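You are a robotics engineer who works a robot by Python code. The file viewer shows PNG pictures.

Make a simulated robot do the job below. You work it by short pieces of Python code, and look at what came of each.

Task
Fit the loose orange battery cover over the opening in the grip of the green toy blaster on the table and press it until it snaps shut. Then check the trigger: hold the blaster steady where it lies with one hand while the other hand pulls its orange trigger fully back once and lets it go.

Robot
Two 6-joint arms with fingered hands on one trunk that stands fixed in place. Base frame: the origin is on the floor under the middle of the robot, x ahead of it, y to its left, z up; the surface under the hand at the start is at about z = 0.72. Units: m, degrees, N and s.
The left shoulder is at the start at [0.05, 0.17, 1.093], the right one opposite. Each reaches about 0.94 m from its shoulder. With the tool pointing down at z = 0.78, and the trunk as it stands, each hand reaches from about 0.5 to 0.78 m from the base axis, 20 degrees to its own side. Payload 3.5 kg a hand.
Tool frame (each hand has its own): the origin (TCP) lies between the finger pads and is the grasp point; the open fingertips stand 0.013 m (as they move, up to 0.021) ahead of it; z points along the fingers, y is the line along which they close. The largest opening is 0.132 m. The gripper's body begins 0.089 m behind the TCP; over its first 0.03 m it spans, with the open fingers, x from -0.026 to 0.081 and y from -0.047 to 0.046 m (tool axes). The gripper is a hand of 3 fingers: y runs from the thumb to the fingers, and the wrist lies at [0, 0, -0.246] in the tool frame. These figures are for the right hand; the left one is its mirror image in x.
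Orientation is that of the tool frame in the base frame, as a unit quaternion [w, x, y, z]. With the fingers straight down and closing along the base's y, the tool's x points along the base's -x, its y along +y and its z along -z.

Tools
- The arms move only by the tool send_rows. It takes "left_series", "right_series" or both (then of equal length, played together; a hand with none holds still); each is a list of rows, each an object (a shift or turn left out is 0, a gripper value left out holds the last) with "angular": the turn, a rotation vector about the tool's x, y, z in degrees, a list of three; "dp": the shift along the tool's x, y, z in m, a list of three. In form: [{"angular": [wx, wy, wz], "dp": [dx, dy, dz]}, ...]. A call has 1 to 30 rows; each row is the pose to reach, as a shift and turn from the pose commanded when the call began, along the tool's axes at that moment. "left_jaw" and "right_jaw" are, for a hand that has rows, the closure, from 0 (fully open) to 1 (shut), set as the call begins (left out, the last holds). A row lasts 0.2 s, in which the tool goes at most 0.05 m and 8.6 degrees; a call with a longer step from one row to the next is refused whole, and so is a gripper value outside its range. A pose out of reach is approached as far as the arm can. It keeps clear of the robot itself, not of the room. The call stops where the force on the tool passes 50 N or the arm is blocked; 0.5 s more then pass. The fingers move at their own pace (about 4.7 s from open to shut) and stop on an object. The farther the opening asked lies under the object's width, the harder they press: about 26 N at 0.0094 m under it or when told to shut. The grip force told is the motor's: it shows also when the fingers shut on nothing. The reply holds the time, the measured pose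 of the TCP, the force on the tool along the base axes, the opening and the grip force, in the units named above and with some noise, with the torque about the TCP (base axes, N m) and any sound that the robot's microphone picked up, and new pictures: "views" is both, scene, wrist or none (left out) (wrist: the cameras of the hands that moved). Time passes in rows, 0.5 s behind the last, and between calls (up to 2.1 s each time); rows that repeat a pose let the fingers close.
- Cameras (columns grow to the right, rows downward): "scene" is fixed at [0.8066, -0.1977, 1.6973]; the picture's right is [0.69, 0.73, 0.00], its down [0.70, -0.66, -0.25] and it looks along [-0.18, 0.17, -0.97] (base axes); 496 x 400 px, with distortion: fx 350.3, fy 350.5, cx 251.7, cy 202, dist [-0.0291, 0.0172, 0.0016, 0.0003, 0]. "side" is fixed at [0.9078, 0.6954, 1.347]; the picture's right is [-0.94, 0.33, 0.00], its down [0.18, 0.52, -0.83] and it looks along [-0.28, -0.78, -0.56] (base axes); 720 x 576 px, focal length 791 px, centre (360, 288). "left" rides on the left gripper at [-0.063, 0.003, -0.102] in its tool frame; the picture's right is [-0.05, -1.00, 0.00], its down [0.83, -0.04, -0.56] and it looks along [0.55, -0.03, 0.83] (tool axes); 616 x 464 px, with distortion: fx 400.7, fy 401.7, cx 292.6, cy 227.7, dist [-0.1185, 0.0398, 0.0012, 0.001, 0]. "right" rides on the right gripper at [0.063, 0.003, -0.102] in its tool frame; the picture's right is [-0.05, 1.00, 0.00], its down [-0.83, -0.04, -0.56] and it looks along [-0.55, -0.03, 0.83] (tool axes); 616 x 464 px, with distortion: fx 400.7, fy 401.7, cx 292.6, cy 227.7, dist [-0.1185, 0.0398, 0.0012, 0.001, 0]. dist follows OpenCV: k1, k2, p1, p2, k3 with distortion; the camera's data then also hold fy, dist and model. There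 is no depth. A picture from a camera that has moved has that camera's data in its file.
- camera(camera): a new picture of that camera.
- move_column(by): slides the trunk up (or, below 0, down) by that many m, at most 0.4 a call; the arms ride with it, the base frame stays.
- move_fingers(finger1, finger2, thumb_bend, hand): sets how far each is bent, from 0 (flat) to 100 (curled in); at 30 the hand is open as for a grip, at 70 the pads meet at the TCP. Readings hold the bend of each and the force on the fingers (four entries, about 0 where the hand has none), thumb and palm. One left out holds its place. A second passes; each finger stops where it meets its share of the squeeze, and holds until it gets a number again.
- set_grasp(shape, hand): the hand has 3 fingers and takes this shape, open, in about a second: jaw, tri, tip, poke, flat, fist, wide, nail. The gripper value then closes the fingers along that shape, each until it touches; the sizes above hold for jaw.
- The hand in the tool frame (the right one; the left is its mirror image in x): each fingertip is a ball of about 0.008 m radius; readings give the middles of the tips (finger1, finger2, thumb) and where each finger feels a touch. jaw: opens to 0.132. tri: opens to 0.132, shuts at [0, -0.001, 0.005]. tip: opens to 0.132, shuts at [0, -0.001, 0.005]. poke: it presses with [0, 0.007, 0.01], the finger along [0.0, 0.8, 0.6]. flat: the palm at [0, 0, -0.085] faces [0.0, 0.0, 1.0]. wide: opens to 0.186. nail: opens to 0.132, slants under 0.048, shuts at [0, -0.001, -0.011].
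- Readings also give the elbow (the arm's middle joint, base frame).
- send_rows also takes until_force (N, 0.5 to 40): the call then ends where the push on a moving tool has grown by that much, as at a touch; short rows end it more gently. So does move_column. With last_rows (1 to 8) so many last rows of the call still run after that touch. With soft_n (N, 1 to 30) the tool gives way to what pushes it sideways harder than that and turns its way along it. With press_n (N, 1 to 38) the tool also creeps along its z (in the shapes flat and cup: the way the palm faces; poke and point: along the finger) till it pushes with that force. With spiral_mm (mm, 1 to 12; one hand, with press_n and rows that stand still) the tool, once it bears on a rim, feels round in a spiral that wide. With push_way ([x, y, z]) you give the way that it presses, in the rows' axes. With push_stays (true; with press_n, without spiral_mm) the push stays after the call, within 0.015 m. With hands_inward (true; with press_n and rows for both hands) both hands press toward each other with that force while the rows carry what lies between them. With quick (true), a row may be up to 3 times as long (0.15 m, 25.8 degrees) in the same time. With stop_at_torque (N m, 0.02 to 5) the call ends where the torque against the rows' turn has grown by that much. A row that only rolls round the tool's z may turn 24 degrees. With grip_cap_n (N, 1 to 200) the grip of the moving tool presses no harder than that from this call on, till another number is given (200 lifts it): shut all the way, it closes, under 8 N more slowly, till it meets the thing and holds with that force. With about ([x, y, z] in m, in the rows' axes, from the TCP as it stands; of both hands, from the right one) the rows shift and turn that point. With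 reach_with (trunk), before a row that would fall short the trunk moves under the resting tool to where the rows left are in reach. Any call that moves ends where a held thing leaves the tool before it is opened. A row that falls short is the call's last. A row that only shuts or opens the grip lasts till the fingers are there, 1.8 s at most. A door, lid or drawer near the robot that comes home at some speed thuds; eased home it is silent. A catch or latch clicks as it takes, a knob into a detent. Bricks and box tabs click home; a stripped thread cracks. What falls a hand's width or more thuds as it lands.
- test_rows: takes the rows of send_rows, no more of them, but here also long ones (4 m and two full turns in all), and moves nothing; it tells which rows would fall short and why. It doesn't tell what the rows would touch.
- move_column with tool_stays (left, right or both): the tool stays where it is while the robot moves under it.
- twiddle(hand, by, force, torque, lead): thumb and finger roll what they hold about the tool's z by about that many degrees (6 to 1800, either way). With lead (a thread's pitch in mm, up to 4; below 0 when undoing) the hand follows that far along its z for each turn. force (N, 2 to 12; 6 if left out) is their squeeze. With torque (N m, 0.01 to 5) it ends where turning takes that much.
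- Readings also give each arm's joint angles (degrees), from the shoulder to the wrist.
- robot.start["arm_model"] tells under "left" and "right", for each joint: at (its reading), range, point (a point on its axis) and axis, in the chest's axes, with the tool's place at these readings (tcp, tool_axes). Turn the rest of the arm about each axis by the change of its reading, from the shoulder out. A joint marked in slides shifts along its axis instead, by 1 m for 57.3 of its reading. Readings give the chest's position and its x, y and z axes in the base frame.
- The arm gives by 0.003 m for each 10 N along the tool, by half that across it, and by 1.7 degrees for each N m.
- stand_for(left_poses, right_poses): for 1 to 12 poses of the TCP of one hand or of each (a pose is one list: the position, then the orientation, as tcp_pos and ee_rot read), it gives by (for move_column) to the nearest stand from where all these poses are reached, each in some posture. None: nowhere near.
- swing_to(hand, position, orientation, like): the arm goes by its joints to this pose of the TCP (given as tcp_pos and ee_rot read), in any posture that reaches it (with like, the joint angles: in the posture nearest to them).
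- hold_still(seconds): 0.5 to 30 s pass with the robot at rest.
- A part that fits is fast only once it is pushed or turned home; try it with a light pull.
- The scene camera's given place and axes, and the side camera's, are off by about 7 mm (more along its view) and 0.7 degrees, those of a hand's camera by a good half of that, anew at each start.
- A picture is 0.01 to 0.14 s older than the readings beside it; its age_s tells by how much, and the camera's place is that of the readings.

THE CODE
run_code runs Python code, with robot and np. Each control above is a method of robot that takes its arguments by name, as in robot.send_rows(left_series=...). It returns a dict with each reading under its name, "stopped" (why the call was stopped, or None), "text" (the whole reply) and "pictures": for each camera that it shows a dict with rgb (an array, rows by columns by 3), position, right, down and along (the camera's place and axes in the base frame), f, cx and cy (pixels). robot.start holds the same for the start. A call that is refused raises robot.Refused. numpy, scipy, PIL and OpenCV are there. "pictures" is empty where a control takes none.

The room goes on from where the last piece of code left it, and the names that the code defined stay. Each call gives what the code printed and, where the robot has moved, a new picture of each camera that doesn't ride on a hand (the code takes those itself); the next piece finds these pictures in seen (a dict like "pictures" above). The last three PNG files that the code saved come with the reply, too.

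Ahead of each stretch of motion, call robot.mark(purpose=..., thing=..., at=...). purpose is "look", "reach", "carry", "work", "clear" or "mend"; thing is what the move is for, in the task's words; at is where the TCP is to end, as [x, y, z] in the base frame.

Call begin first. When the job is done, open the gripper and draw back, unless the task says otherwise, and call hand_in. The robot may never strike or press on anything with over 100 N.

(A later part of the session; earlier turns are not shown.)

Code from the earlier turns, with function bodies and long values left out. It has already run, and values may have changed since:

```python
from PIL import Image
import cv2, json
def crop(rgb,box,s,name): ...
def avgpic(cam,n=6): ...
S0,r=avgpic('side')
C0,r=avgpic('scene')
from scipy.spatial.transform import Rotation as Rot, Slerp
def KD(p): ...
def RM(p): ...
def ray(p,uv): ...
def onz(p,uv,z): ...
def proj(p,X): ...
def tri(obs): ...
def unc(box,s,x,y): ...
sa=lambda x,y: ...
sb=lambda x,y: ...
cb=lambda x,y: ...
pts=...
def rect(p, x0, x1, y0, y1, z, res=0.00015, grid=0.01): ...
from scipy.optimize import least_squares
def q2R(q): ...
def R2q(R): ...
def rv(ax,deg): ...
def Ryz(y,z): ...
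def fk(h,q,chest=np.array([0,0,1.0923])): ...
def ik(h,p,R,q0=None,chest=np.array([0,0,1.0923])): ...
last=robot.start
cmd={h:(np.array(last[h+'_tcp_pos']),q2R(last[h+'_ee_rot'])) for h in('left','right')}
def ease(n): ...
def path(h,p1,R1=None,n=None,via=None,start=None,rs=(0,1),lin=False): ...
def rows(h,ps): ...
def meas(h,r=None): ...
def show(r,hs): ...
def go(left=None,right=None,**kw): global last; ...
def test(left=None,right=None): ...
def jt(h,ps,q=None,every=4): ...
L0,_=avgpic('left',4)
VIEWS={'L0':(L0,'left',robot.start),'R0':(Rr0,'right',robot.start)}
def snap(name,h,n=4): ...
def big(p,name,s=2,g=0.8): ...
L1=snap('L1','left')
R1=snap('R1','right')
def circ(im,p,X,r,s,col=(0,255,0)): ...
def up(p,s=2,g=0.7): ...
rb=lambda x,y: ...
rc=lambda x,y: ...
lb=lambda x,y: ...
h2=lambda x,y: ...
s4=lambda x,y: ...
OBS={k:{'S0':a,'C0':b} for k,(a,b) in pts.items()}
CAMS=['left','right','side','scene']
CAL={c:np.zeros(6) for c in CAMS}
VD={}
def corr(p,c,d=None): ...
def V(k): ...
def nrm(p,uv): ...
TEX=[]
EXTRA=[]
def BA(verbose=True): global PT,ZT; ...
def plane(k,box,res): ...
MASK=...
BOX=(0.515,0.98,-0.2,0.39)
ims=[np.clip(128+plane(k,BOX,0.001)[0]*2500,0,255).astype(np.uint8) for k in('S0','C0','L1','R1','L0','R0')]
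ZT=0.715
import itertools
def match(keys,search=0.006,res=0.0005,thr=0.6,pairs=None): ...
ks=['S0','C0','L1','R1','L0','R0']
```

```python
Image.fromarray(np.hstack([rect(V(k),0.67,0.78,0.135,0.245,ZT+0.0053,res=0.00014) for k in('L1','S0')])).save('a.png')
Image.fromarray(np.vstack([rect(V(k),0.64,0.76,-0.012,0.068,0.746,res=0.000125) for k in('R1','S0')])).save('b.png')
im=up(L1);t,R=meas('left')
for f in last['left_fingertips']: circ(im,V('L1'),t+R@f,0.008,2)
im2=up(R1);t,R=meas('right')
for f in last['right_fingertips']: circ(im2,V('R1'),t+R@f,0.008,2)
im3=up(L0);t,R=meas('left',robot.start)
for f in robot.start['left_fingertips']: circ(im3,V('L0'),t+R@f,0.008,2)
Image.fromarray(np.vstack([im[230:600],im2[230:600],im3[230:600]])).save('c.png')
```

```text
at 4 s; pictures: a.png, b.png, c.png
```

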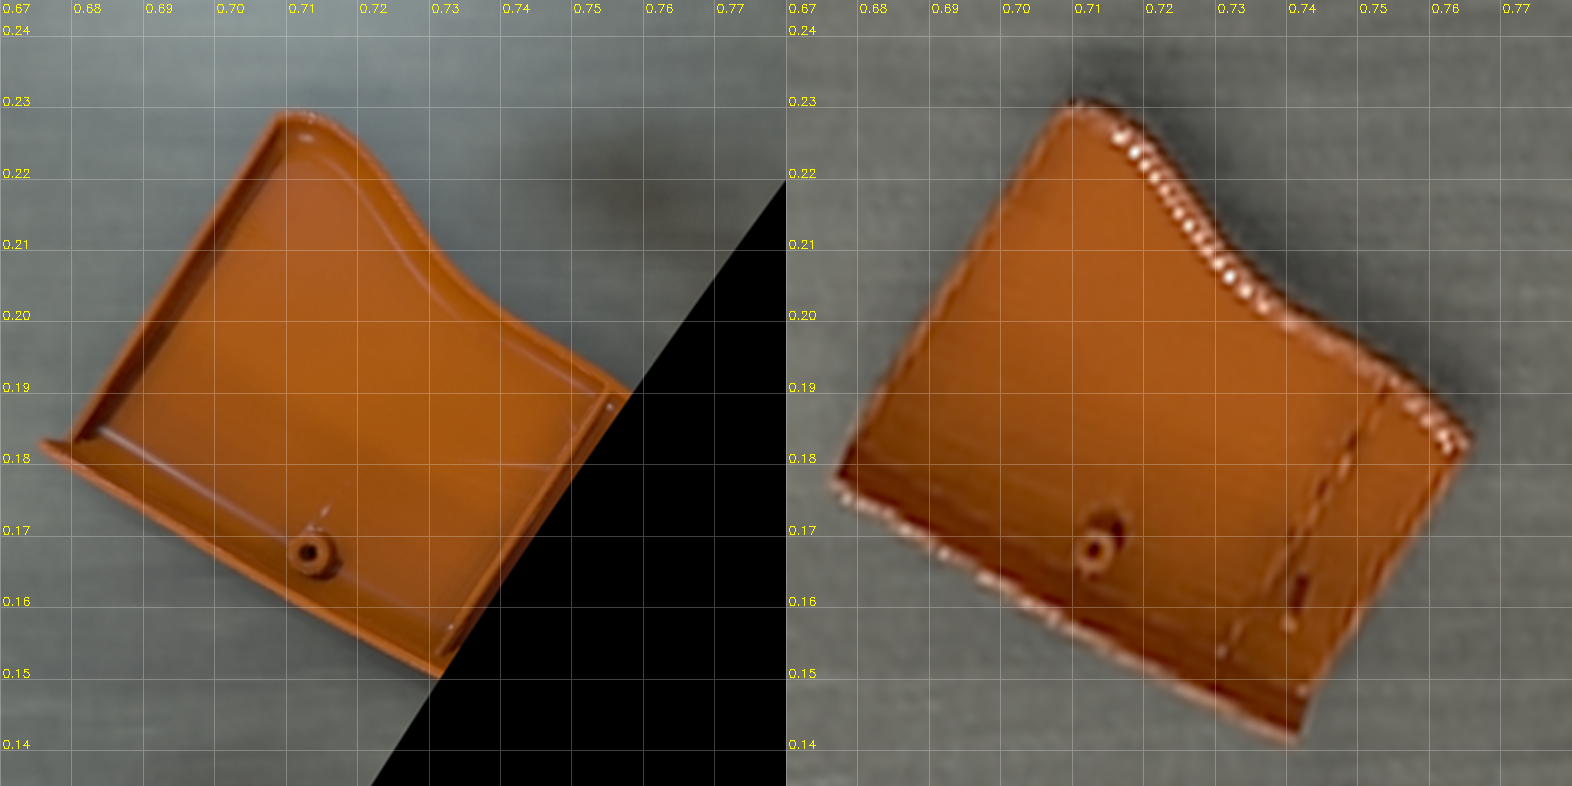

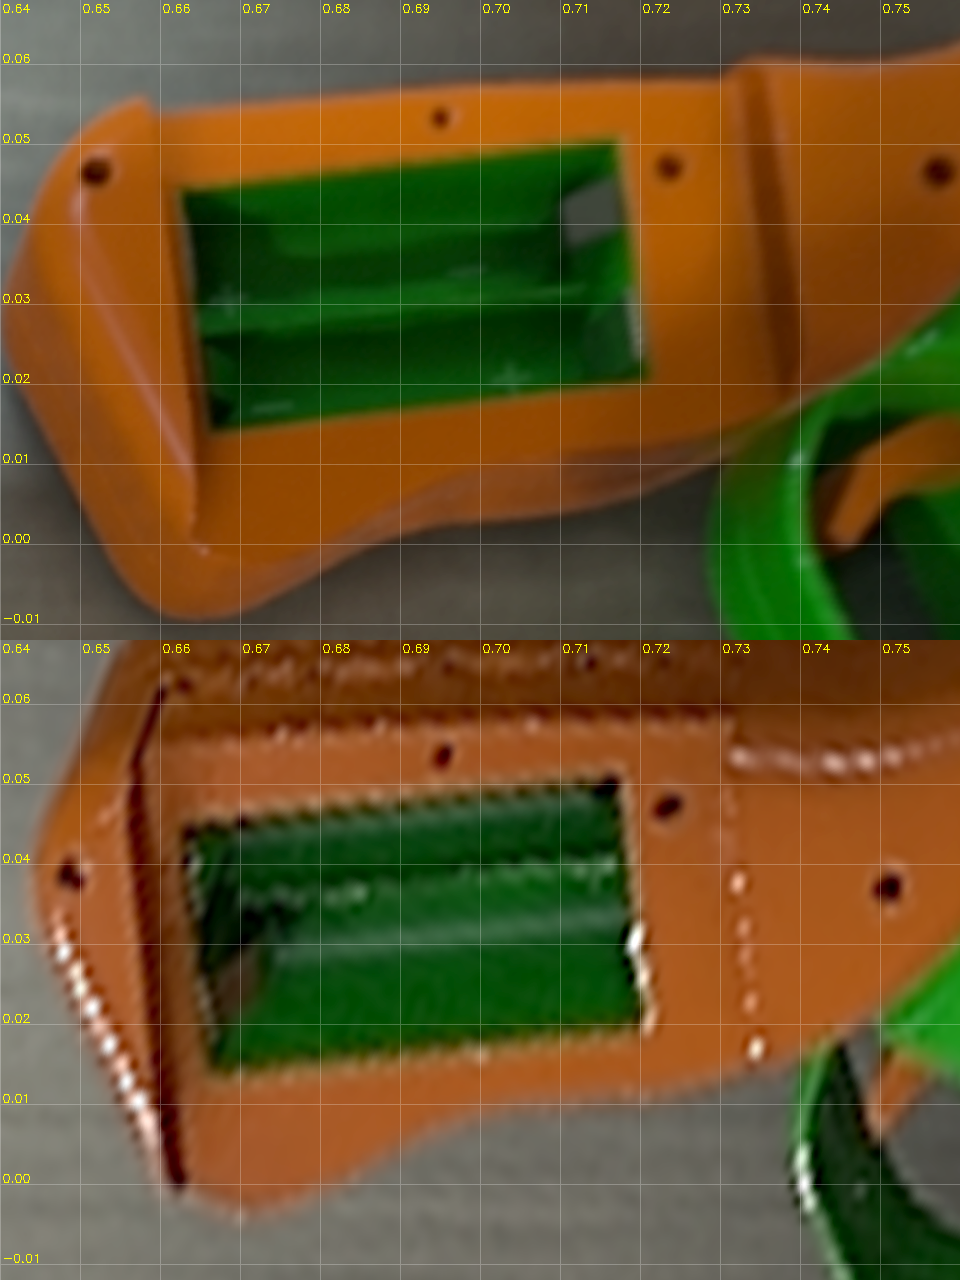

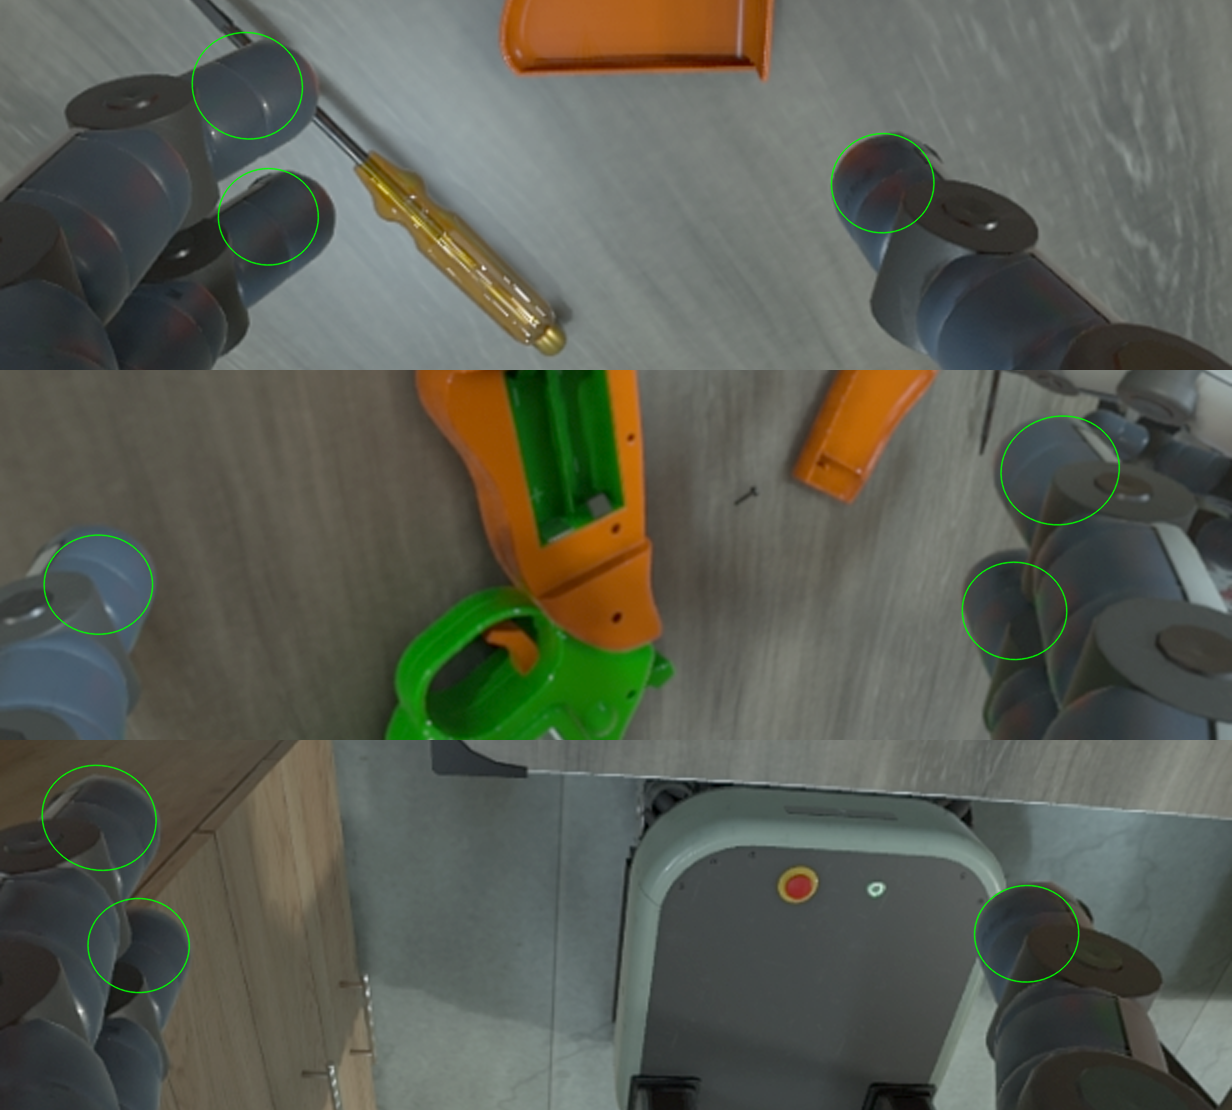

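```python
u=np.array([0.838,-0.5456,0]);u/=np.linalg.norm(u)
RLg=Ryz(u,[0,0,-1]); G=np.array([0.7238,0.1853,0.742])
offL=np.array([0.0006,0.0008,0.0006])
pl=path('left',G-offL,RLg,18,via=[G+[0,0.003,0.035]],rs=(0,0.92))
robot.mark(purpose='reach',thing='orange battery cover',at=[0.7238,0.1853,0.734])
r=go(pl,left_jaw=0.32)
L2=snap('L2','left');im=up(L2);t,R=meas('left')
for f in last['left_fingertips']: circ(im,V('L2'),t+R@f,0.008,2)
Image.fromarray(im).save('a.png')
R1b=snap('R1b','right');crop(up(R1b,1),(350,30,520,230),5,'b.png')
Image.fromarray(rect(V('L2'),0.665,0.785,0.13,0.245,ZT+0.0053,res=0.00012)).save('c.png')
```

```text
t 8.0 stopped None {"left joints allow a turn about the tool's z of": [130.0, -200.0], 'chest position': [0.0002, -0.0003, 1.0923]}
left {'tcp_pos': [0.7242, 0.1849, 0.7431], 'ee_rot': [-0.002, 0.88, 0.476, -0.001], 'wrist_force': [0.1, 0.0, 0.4], 'torque': [0.0, 0.0, -0.01], 'finger_gap': 0.0855, 'gripper_force': 0.1, 'shape': 'jaw', 'bend': [43.0, 43.0, 45.0], 'finger forces': [0.0, 0.1, 0.2, 0.0, 0.0, 0.0], 'fingertips': [[-0.0117, 0.0518, 0.0053], [0.012, 0.0519, 0.0045], [0.0001, -0.0532, 0.0039]], 'joint angles': [1.3, 81.3, 0.0, 15.0, -0.2, -81.5, -34.5]}
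  cmd [0.7232 0.1845 0.7414]
at 8 s; pictures: scene, side, a.png, b.png, c.png
```

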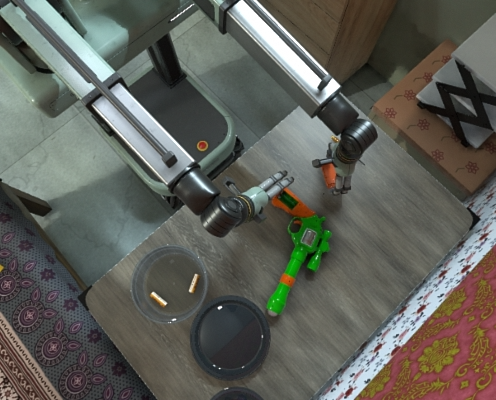

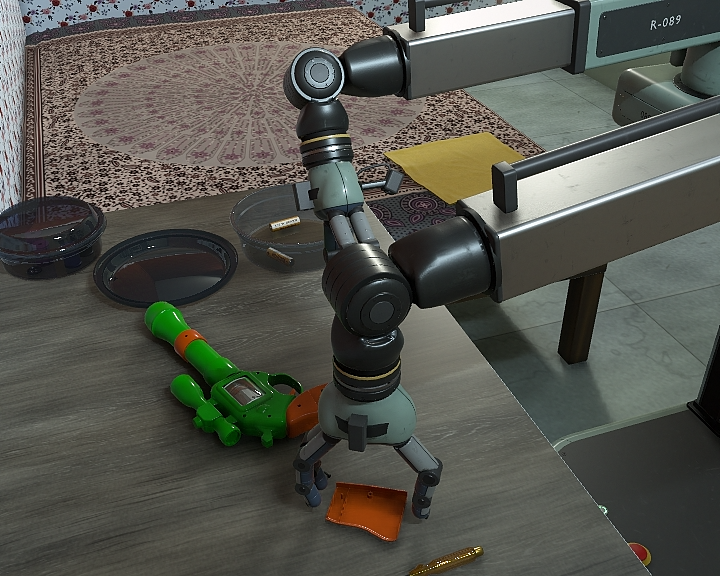

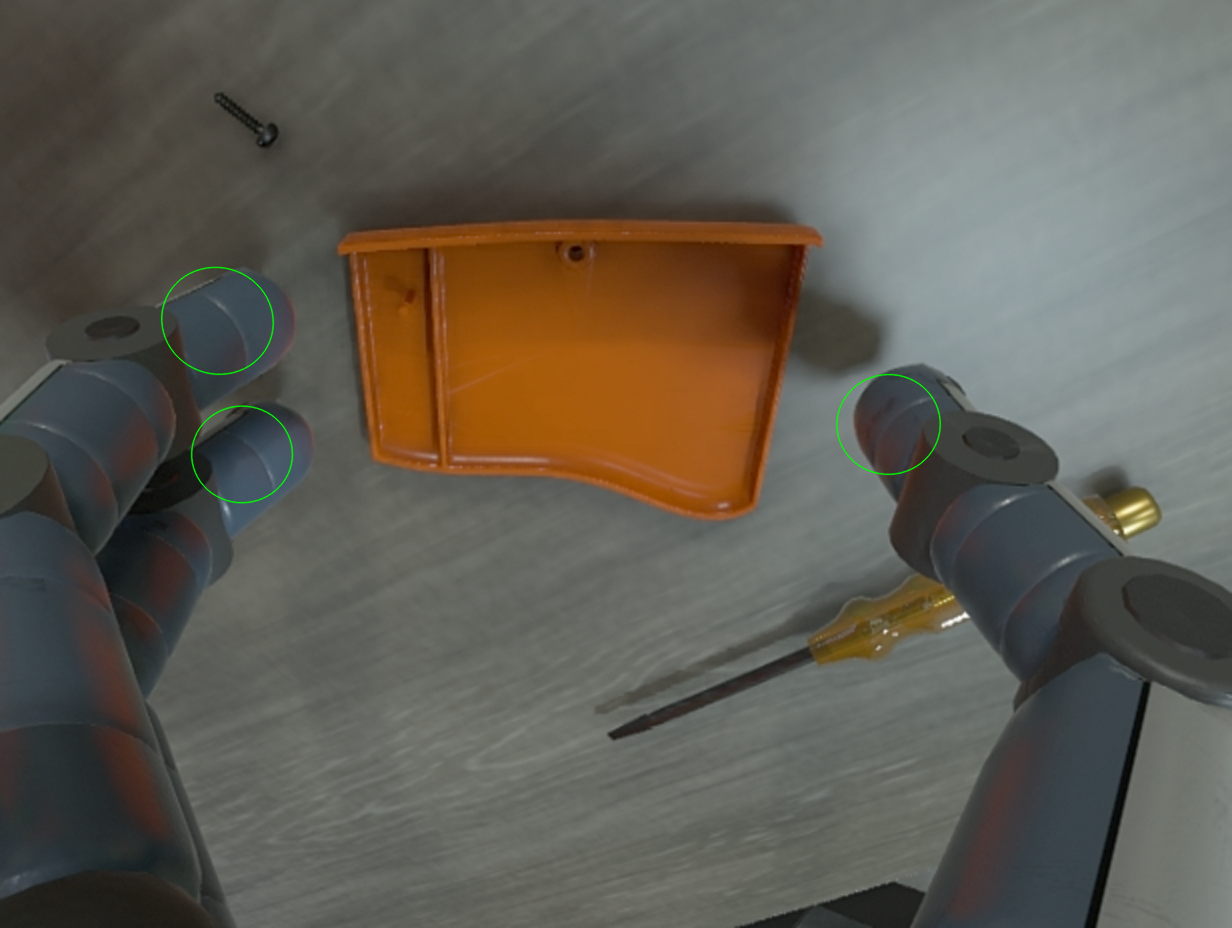

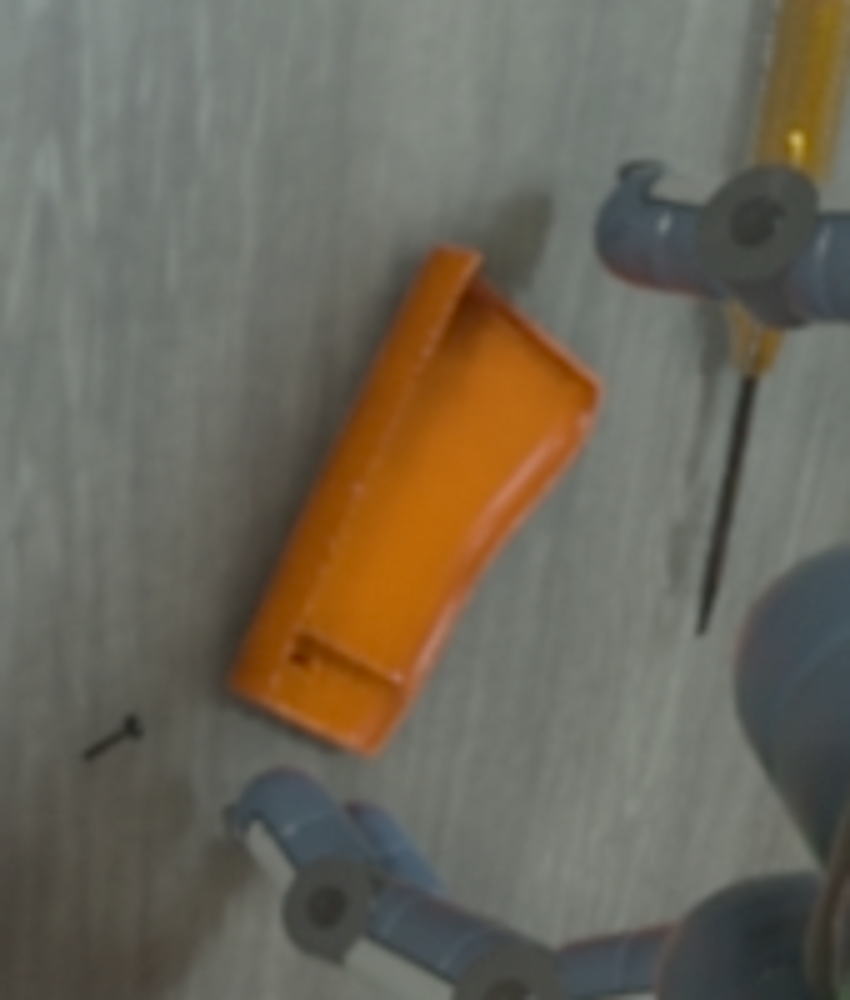

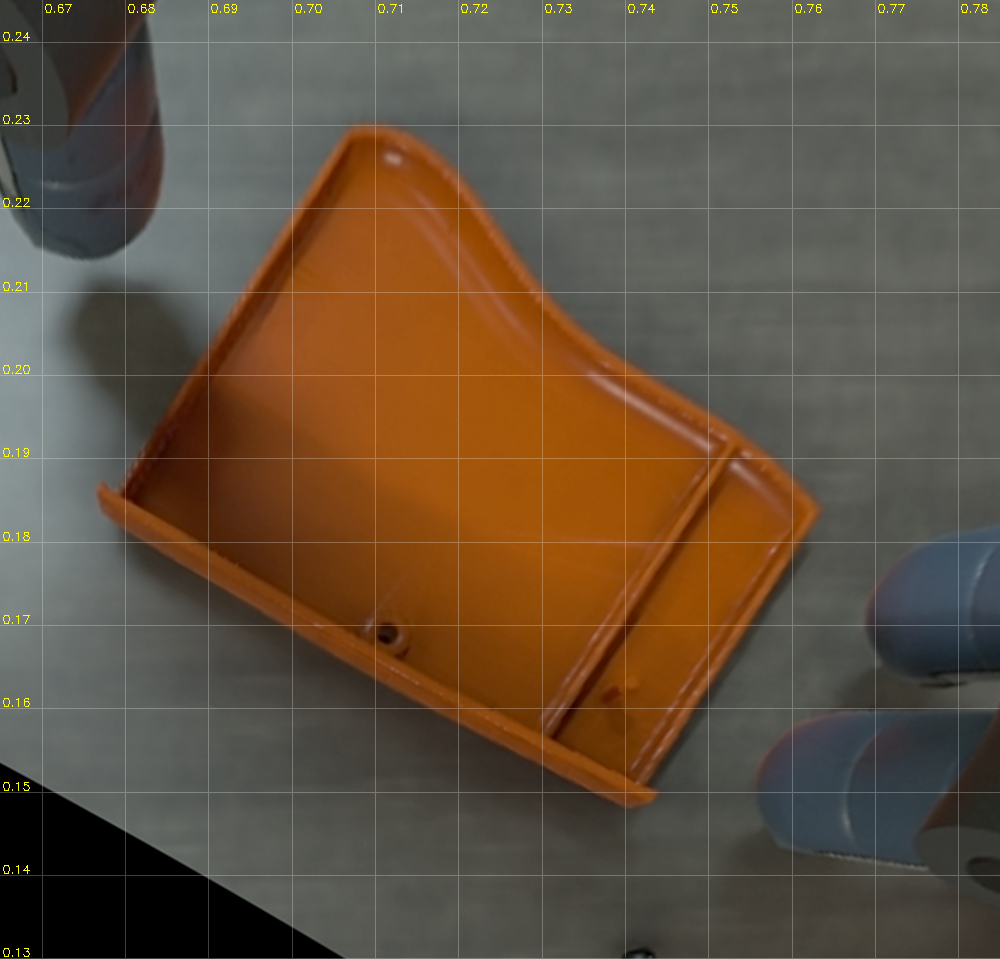

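```python
for k,(p,h,r_) in VIEWS.items():
    if r_ is None: continue
    t,R=meas(h,r_); a,B=fk(h,r_[h+'_joint angles'])
    print(k,R.T@(p['position']-t),R.T@p['along'],R.T@p['right'],t,a,p['age_s'])
OBS['boss']['L2']=h2(576,253.5);OBS['covA']['L2']=h2(339,250);OBS['covB']['L2']=h2(822,242);OBS['screw']['L2']=h2(267,135);OBS['sdtip']['L2']=h2(611,736)
ks=['S0','C0','L1','R1','L0','R0','L2']
BA(False);TEX[:]=match(ks,0.003,thr=0.55);BA()
print(VD)
for k,v in PT.items(): print(k,v, round(v[2]-ZT,4))
```

```text
L0 [-0.0621  0.0043 -0.1025] [ 0.5547 -0.0285  0.8316] [-0.0515 -0.9986  0.0001] [0.5813 0.331  1.0066] [0.582  0.3316 1.0082] 0.116
R0 [ 0.0608  0.005  -0.1009] [-0.5543 -0.0289  0.8319] [-0.0512  0.9986  0.0004] [ 0.6024 -0.2898  1.0123] [ 0.6023 -0.2895  1.0131] 0.111
L1 [-0.0617  0.0035 -0.1023] [ 0.5529 -0.0268  0.8327] [-0.049  -0.9988  0.0003] [0.7098 0.2126 0.791 ] [0.7096 0.2118 0.7925] 0.109
R1 [ 0.0625  0.0032 -0.1016] [-0.5534 -0.0285  0.8324] [-0.0521  0.9987 -0.0004] [ 0.6654 -0.024   0.8401] [ 0.665  -0.0251  0.8414] 0.104
L2 [-0.0625  0.0016 -0.101 ] [ 0.5536 -0.0286  0.8323] [-0.0527 -0.9986  0.0007] [0.7242 0.1849 0.7431] [0.7226 0.186  0.7437] 0.128
R1b [ 0.0624  0.0032 -0.1016] [-0.5534 -0.0285  0.8325] [-0.0521  0.9987 -0.0004] [ 0.6654 -0.024   0.8402] [ 0.665  -0.0251  0.8414] 0.123
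ZT 0.7177287469007737 0.0013807301252525797 {'prior': (54, 0.92), 'C0': (20, 0.76), 'L1': (6, 0.56), 'L2': (10, 0.26), 'R1': (30, 0.36), 'S0': (30, 0.39), 'S0C0': (644, 0.39), 'S0L1': (82, 0.15), 'S0R1': (160, 0.28), 'S0L0': (144, 0.22), 'S0R0': (172, 0.35), 'S0L2': (8, 0.31), 'C0L1': (152, 0.45), 'C0R1': (306, 0.42), 'C0L0': (180, 0.45), 'C0R0': (194, 0.39), 'C0L2': (128, 0.53), 'L1R1': (26, 0.27), 'L1L0': (82, 0.2), 'L1L2': (6, 0.3), 'R1R0': (20, 0.27), 'R1L2': (32, 0.67)}
left [ 0.0003 -0.     -0.002  -0.0053  0.0074 -0.0014] [0.0003 0.0007 0.0008 0.0007 0.0011 0.0014]
right [ 0.0017 -0.0033  0.0021 -0.0112  0.0059 -0.0035] [0.001  0.0007 0.0008 0.0009 0.001  0.0013]
side [ 0.0031 -0.0046 -0.0004  0.0001 -0.0049  0.0025] [0.0008 0.0009 0.001  0.0001 0.0012 0.0008]
scene [-0.0024  0.003   0.0057 -0.0071 -0.0077 -0.0115] [0.0009 0.0008 0.0011 0.0004 0.0007 0.0014]
{'L1': array([-0.0002, -0.    , -0.0008, -0.0007,  0.0002,  0.0017]), 'R1': array([ 0.0001,  0.0001, -0.0003, -0.0001, -0.0002,  0.001 ]), 'L0': array([ 0.0001, -0.    ,  0.0001,  0.0005, -0.0004,  0.0003]), 'R0': array([-0.0001,  0.0001,  0.0002,  0.0001, -0.0006, -0.0006]), 'L2': array([ 0.0001, -0.0001,  0.0006,  0.0008, -0.0004, -0.0024])}
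screw [0.7456 0.1287 0.7193] 0.0016
covA [0.7434 0.1479 0.7287] 0.011
covB [0.6789 0.1839 0.7289] 0.0112
bay1 [0.7216 0.0211 0.7436] 0.0258
bay2 [0.6669 0.0148 0.7435] 0.0258
bay3 [0.6632 0.0451 0.7434] 0.0257
bay4 [0.7182 0.0514 0.743 ] 0.0253
hole1 [0.7534 0.0437 0.7488] 0.0311
hole2 [0.7244 0.0477 0.7433] 0.0256
hole3 [0.6511 0.0441 0.7479] 0.0302
hole4 [0.7888 0.0489 0.7489] 0.0312
hole5 [0.6958 0.054  0.743 ] 0.0253
hole6 [ 0.7843 -0.0262  0.7504] 0.0326
hole7 [ 0.8537 -0.1185  0.7561] 0.0383
boss [0.7137 0.1689 0.7226] 0.0048
sdtip [0.7673 0.2773 0.724 ] 0.0063
at 8 s; pictures: none, as the robot has not moved
```

```python
p0,R_=cmd['left']
p1=p0+R_@np.array([0.0008,0.0012,0.016])
pl=path('left',p1,None,12,via=[p0+R_@np.array([0.001,0.0016,0.009])],lin=True)
r=go(pl,until_force=1.5)
print(r['text'])
L3=snap('L3','left');Image.fromarray(up(L3)).save('a.png')
R1c=snap('R1c','right');crop(up(R1c,1),(350,30,520,230),5,'b.png')
```

```text
t 10.0 stopped stopped in row 8 (left hand): the force on the tool changed by as much as was asked; the commanded pose now lies on the row's line, as far along as the tool got {"left joints allow a turn about the tool's z of": [130.0, -200.0], 'chest position': [0.0001, -0.0003, 1.0923], 'stopped in row 8 (left hand)': "the force on the tool changed by as much as was asked; the commanded pose now lies on the row's line, as far along as the tool got"}
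left {'tcp_pos': [0.7249, 0.1856, 0.734], 'ee_rot': [-0.001, 0.88, 0.476, 0.0], 'wrist_force': [-0.2, 0.0, 0.1], 'torque': [0.0, -0.02, 0.03], 'finger_gap': 0.0855, 'gripper_force': 0.1, 'shape': 'jaw', 'bend': [43.0, 43.0, 45.0], 'finger forces': [0.2, 0.3, 0.0, 0.0, 0.1, 0.0], 'fingertips': [[-0.0115, 0.0535, 0.0055], [0.0125, 0.0528, 0.0051], [0.0001, -0.0532, 0.0039]], 'joint angles': [1.3, 80.6, 0.0, 15.1, -0.1, -80.7, -34.4]}
  cmd [0.7249 0.1856 0.734 ]
t: 10.0
left_tcp_pos: [0.7249, 0.1856, 0.734]
left_ee_rot: [-0.001, 0.88, 0.476, 0.0]
left_wrist_force: [-0.2, 0.0, 0.1]
left_torque: [0.0, -0.02, 0.03]
left_finger_gap: 0.0855
left_gripper_force: 0.1
left_shape: jaw
left_bend: [43.0, 43.0, 45.0]
left_finger forces: [0.2, 0.3, 0.0, 0.0, 0.1, 0.0]
left_fingertips: [[-0.0115, 0.0535, 0.0055], [0.0125, 0.0528, 0.0051], [0.0001, -0.0532, 0.0039]]
left_joint angles: [1.3, 80.6, 0.0, 15.1, -0.1, -80.7, -34.4]
left_elbow: [0.6261, 0.1836, 0.9971]
right_tcp_pos: [0.6654, -0.024, 0.8401]
right_ee_rot: [-0.001, -0.001, 0.961, 0.276]
right_wrist_force: [0.6, -1.0, 0.4]
right_torque: [0.0, -0.03, 0.02]
right_finger_gap: 0.132
right_gripper_force: 0.0
right_shape: jaw
right_bend: [30.0, 30.0, 30.0]
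right_finger forces: [0.1, 0.1, 0.0, 0.0, 0.0, 0.0]
right_fingertips: [[0.0123, 0.0741, 0.0051], [-0.0129, 0.0733, 0.0048], [-0.0003, -0.0756, 0.0045]]
right_joint angles: [-1.3, 86.0, 0.0, 11.3, 32.2, -86.0, -91.2]
right_elbow: [0.5673, -0.1581, 1.0557]
left joints allow a turn about the tool's z of: [130.0, -200.0]
trunk travel left (down, up): [-0.578, 0.132]
chest position: [0.0001, -0.0003, 1.0923]
chest axes: [[1.0, 0.0, -0.0004], [0.0, 1.0, -0.0001], [0.0004, 0.0001, 1.0]]
stopped in row 8 (left hand): the force on the tool changed by as much as was asked; the commanded pose now lies on the row's line, as far along as the tool got
at 10 s; pictures: scene, side, a.png, b.png
```

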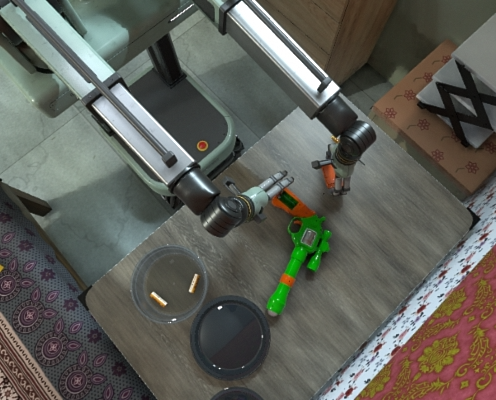

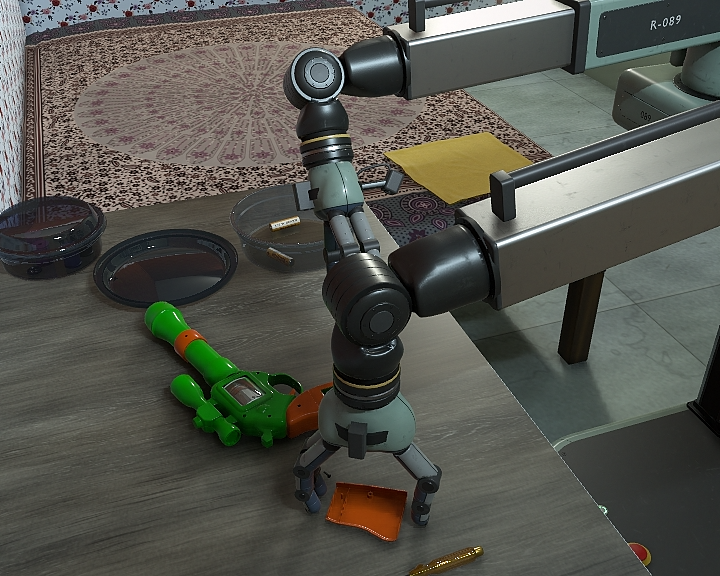

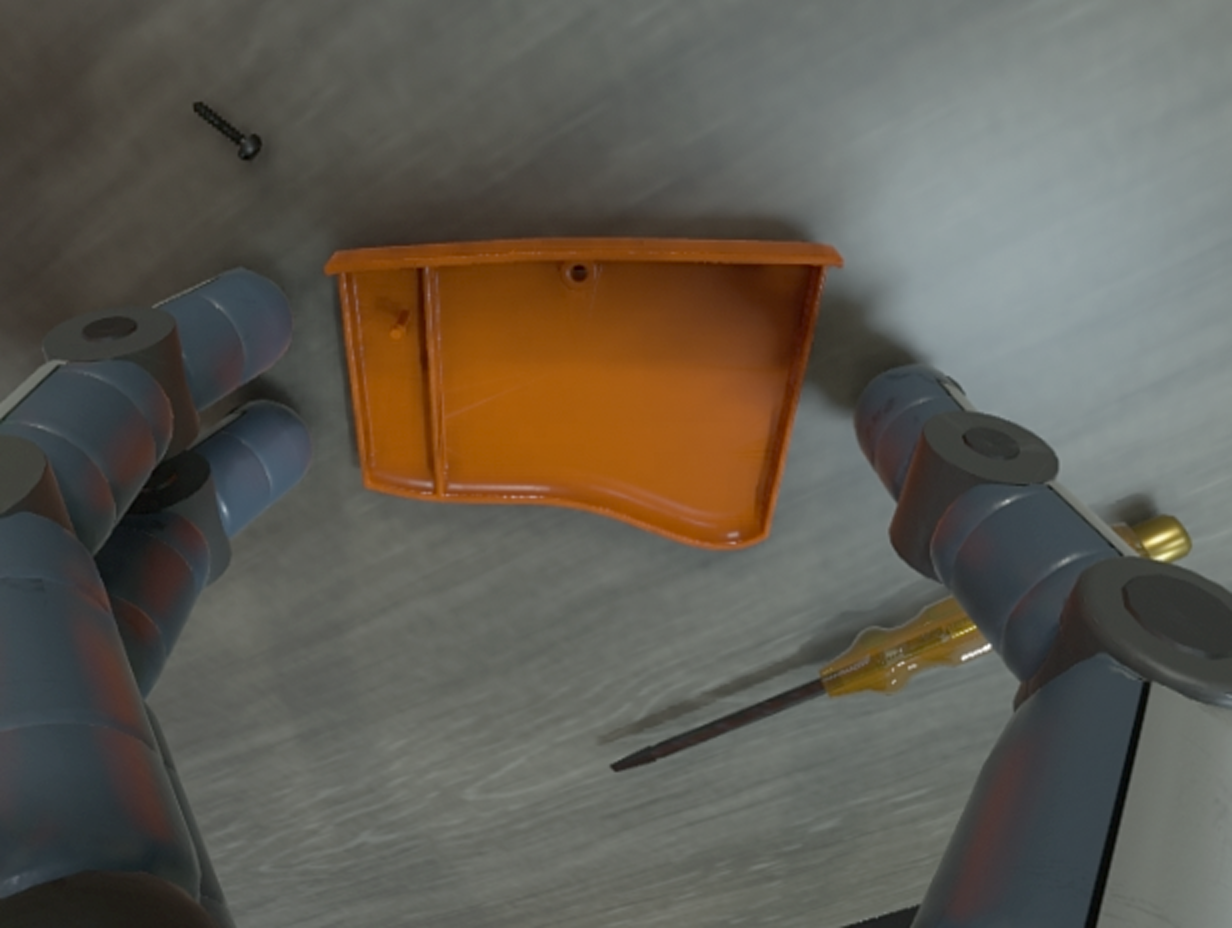

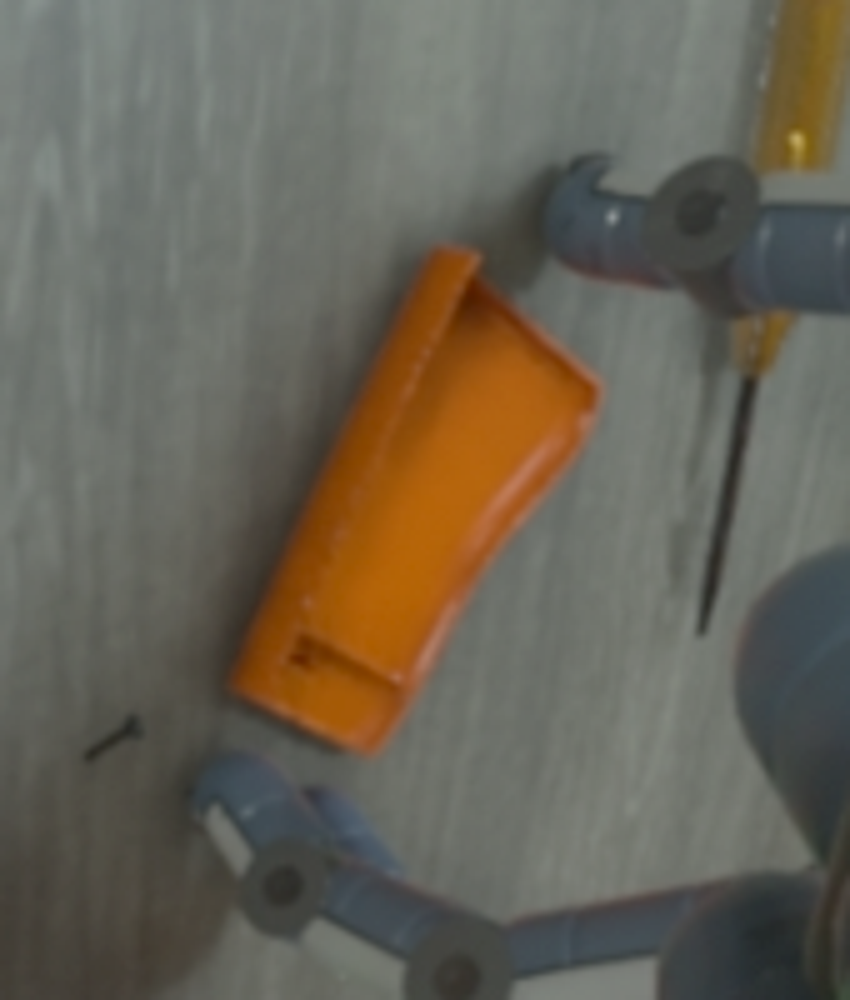

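```python
p0,R_=cmd['left']
pl=path('left',p0+R_@np.array([0,0,0.0008]),R_@rv([1,0,0],-0.65),3); pl+=pl[-1:]*5
r=go(pl,left_jaw=1.0,grip_cap_n=8)
L4=snap('L4','left');Image.fromarray(up(L4)).save('a.png')
R1d=snap('R1d','right');crop(up(R1d,1),(350,30,520,230),5,'b.png')
```

```text
t 12.3 stopped None {"left joints allow a turn about the tool's z of": [130.0, -200.0], 'chest position': [-0.0001, -0.0005, 1.0923]}
left {'tcp_pos': [0.7247, 0.1853, 0.7369], 'ee_rot': [0.003, 0.879, 0.476, 0.002], 'wrist_force': [1.2, -0.4, 5.0], 'mean force': [0.49, 0.03, 2.94], 'torque': [0.01, 0.01, 0.0], 'finger_gap': 0.0543, 'gripper_force': 7.9, 'shape': 'jaw', 'bend': [55.0, 55.0, 52.0], 'finger forces': [3.9, 4.0, 0.0, 0.0, 6.5, 0.0], 'fingertips': [[-0.0122, 0.0336, 0.0052], [0.0123, 0.0332, 0.0051], [-0.0004, -0.0376, 0.0031]], 'touch': [[-0.0141, 0.0337, 0.0133], [0.0106, 0.032, 0.0122], [0.0032, -0.0394, 0.0129]], 'joint angles': [1.3, 80.8, 0.0, 15.1, 0.2, -80.5, -34.6]}
  cmd [0.7249 0.1856 0.7332]
at 12 s; pictures: scene, side, a.png, b.png
```

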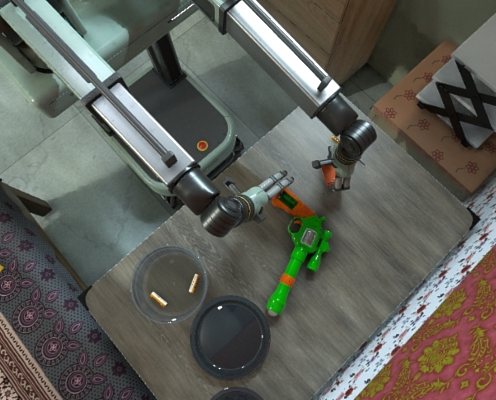

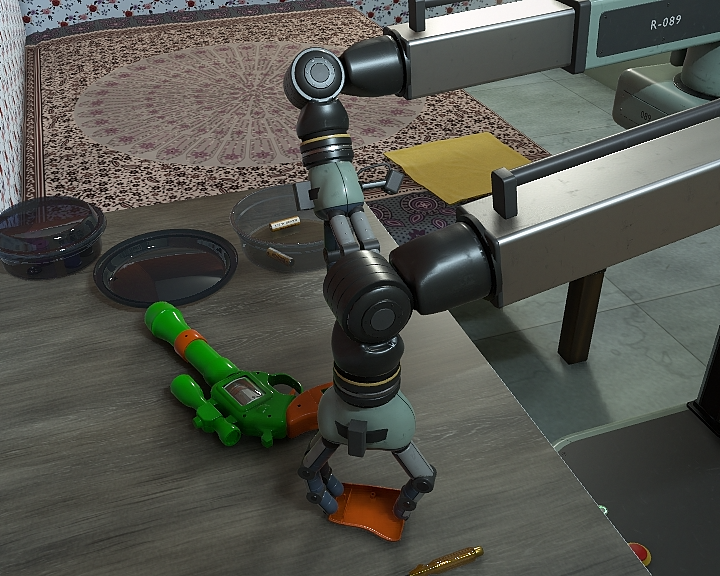

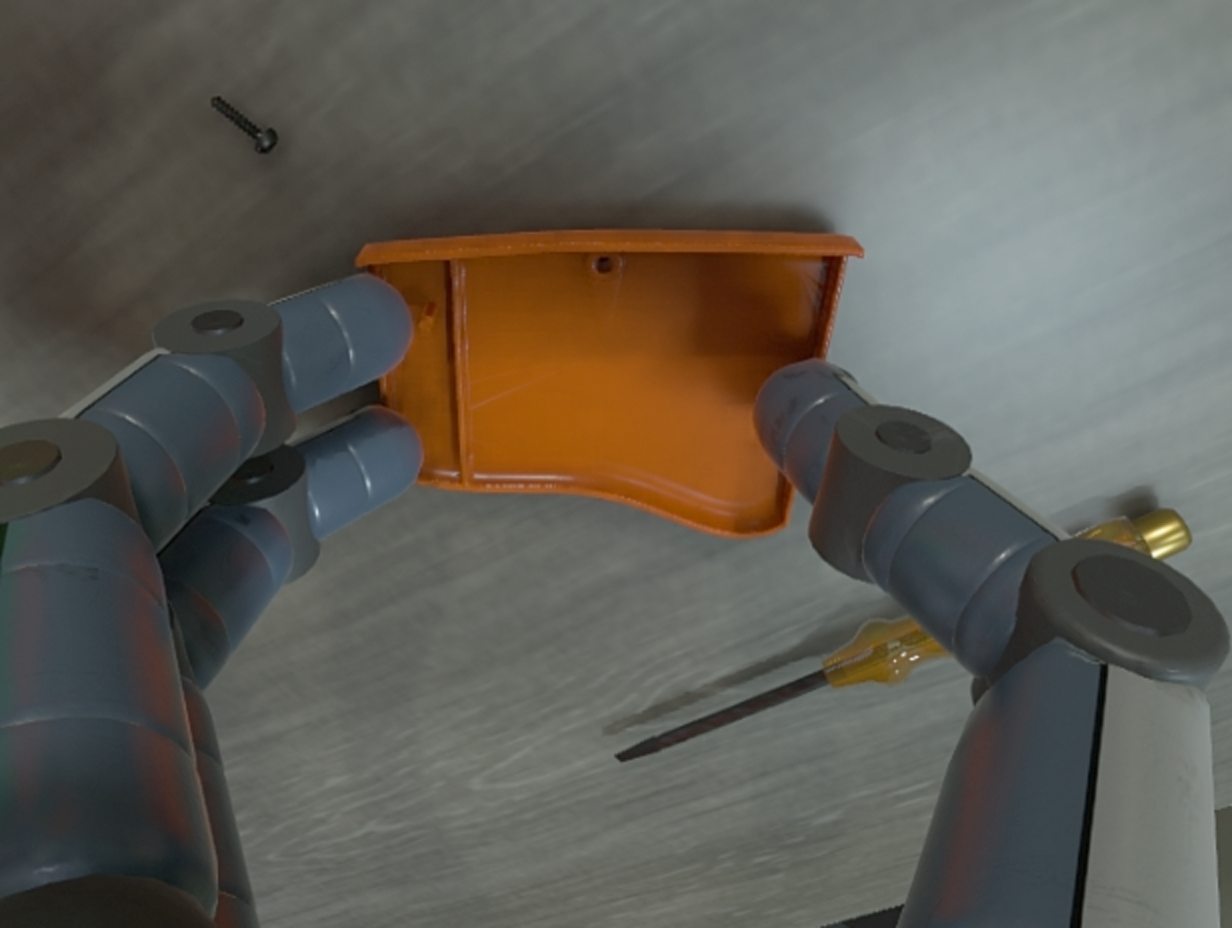

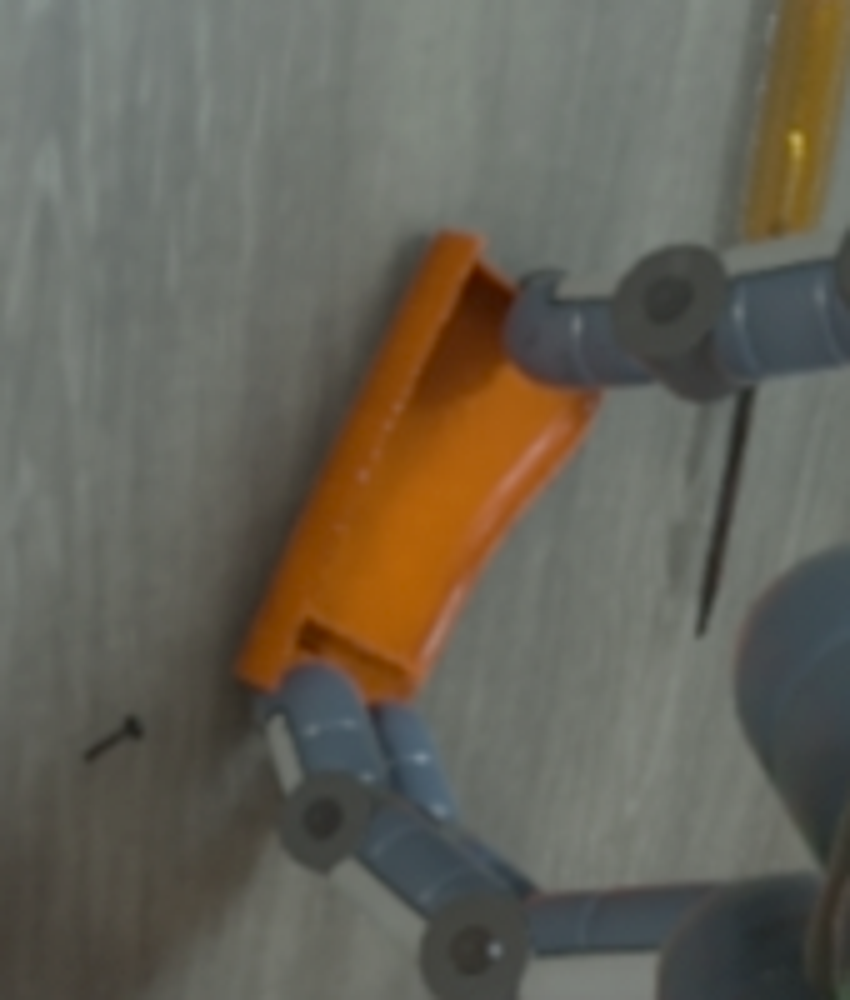

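```python
import inspect
for k in('L2','L3','L4'):
    p,h,r_=VIEWS[k]; t,R=meas(h,r_); print(k,p['position'],R.T@(p['position']-t),p['along'],p['right'],t)
OBS['boss']['L3']=h2(579,273);OBS['covA']['L3']=h2(326,271);OBS['covB']['L3']=h2(843,264);OBS['screw']['L3']=h2(249,147);OBS['sdtip']['L3']=h2(613,768)
OBS['screw']['L4']=h2(265,140.5);OBS['sdtip']['L4']=h2(617,757)
MASK['L2']=MASK['L3']=MASK['L1']; MASK['L4']=[[(0,200),(70,150),(215,125),(215,240),(160,300),(125,464),(0,464)],[(370,175),(430,175),(616,280),(616,464),(440,464),(470,330),(400,280)]]
ks=['S0','C0','L1','R1','L0','R0','L2','L3','L4']
BA(False);TEX[:]=match(ks,0.003,thr=0.55);BA()
for k in('L2','L3','L4'): print(k,VD[k],V(k)['position'])
VD['R1d']=VD['R1'];r5=lambda x,y:unc((350,30),5,x,y)
print(tri([(V('L4'),h2(356,264)),(V('R1d'),r5(272,686))]),tri([(V('L4'),h2(863,254)),(V('R1d'),r5(485,238))]),PT['covA'],PT['covB'])
S4,_=avgpic('side');crop(up(S4,1),(290,455,440,555),8,'a.png')
im=up(L4);t,R=meas('left')
for f in last['left_fingertips']: circ(im,V('L4'),t+R@f,0.008,2)
for f in last['left_touch']: circ(im,V('L4'),t+R@f,0.0006,2)
Image.fromarray(im).save('b.png')
```

```text
L2 [0.6917 0.1315 0.8441] [-0.0625  0.0016 -0.101 ] [ 0.276   0.4811 -0.8321] [-0.8646  0.5024  0.0038] [0.7242 0.1849 0.7431]
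L3 [0.6927 0.1305 0.8361] [-0.0636  0.003  -0.1022] [ 0.2785  0.4812 -0.8312] [-0.8646  0.5024  0.0011] [0.7249 0.1856 0.734 ]
L4 [0.6928 0.1304 0.8386] [-0.0633  0.004  -0.1017] [ 0.2836  0.4754 -0.8328] [-0.8645  0.5025 -0.0076] [0.7247 0.1853 0.7369]
ZT 0.7184696915246862 0.0011593430126345743 {'prior': (66, 0.96), 'C0': (20, 0.76), 'L1': (6, 0.43), 'L2': (10, 0.45), 'L3': (10, 0.54), 'L4': (4, 0.73), 'R1': (30, 0.43), 'S0': (30, 0.4), 'S0C0': (638, 0.39), 'S0L1': (82, 0.15), 'S0R1': (166, 0.28), 'S0L0': (144, 0.22), 'S0R0': (168, 0.34), 'S0L2': (4, 0.21), 'S0L4': (4, 0.1), 'C0L1': (148, 0.46), 'C0R1': (312, 0.42), 'C0L0': (180, 0.45), 'C0R0': (194, 0.39), 'C0L2': (102, 0.42), 'C0L3': (74, 0.39), 'C0L4': (70, 0.35), 'L1R1': (28, 0.33), 'L1L0': (84, 0.2), 'R1R0': (20, 0.27), 'R1L2': (18, 0.35), 'R1L3': (16, 0.34), 'R1L4': (12, 0.35), 'L2L3': (76, 0.16), 'L2L4': (70, 0.12), 'L3L4': (66, 0.16)}
left [ 0.0009  0.0003 -0.0023 -0.0051  0.0072 -0.0004] [0.0003 0.0006 0.0008 0.0006 0.001  0.0013]
right [ 0.0018 -0.0032  0.0016 -0.0113  0.0056 -0.0033] [0.0008 0.0006 0.0008 0.0009 0.001  0.0013]
side [ 0.003  -0.0053  0.0004  0.0001 -0.0045  0.0027] [0.0008 0.0008 0.0008 0.0001 0.0011 0.0008]
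scene [-0.0029  0.0029  0.006  -0.007  -0.0075 -0.0112] [0.0008 0.0007 0.001  0.0004 0.0007 0.0013]
L2 [ 0.0004 -0.0009  0.0009  0.0005 -0.0006 -0.0015] [0.6908 0.1301 0.847 ]
L3 [-0.0002  0.0001 -0.0003 -0.0006  0.0009 -0.0005] [0.6912 0.1302 0.8378]
L4 [-0.      0.0003  0.0002  0.0009  0.     -0.0003] [0.6915 0.1302 0.8409]
(array([0.7412, 0.1492, 0.7287]), [0.0005, 0.0005]) (array([0.6762, 0.1847, 0.7294]), [0.0001, 0.0001]) [0.7432 0.1475 0.7295] [0.6787 0.1835 0.7297]
at 12 s; pictures: a.png, b.png
```

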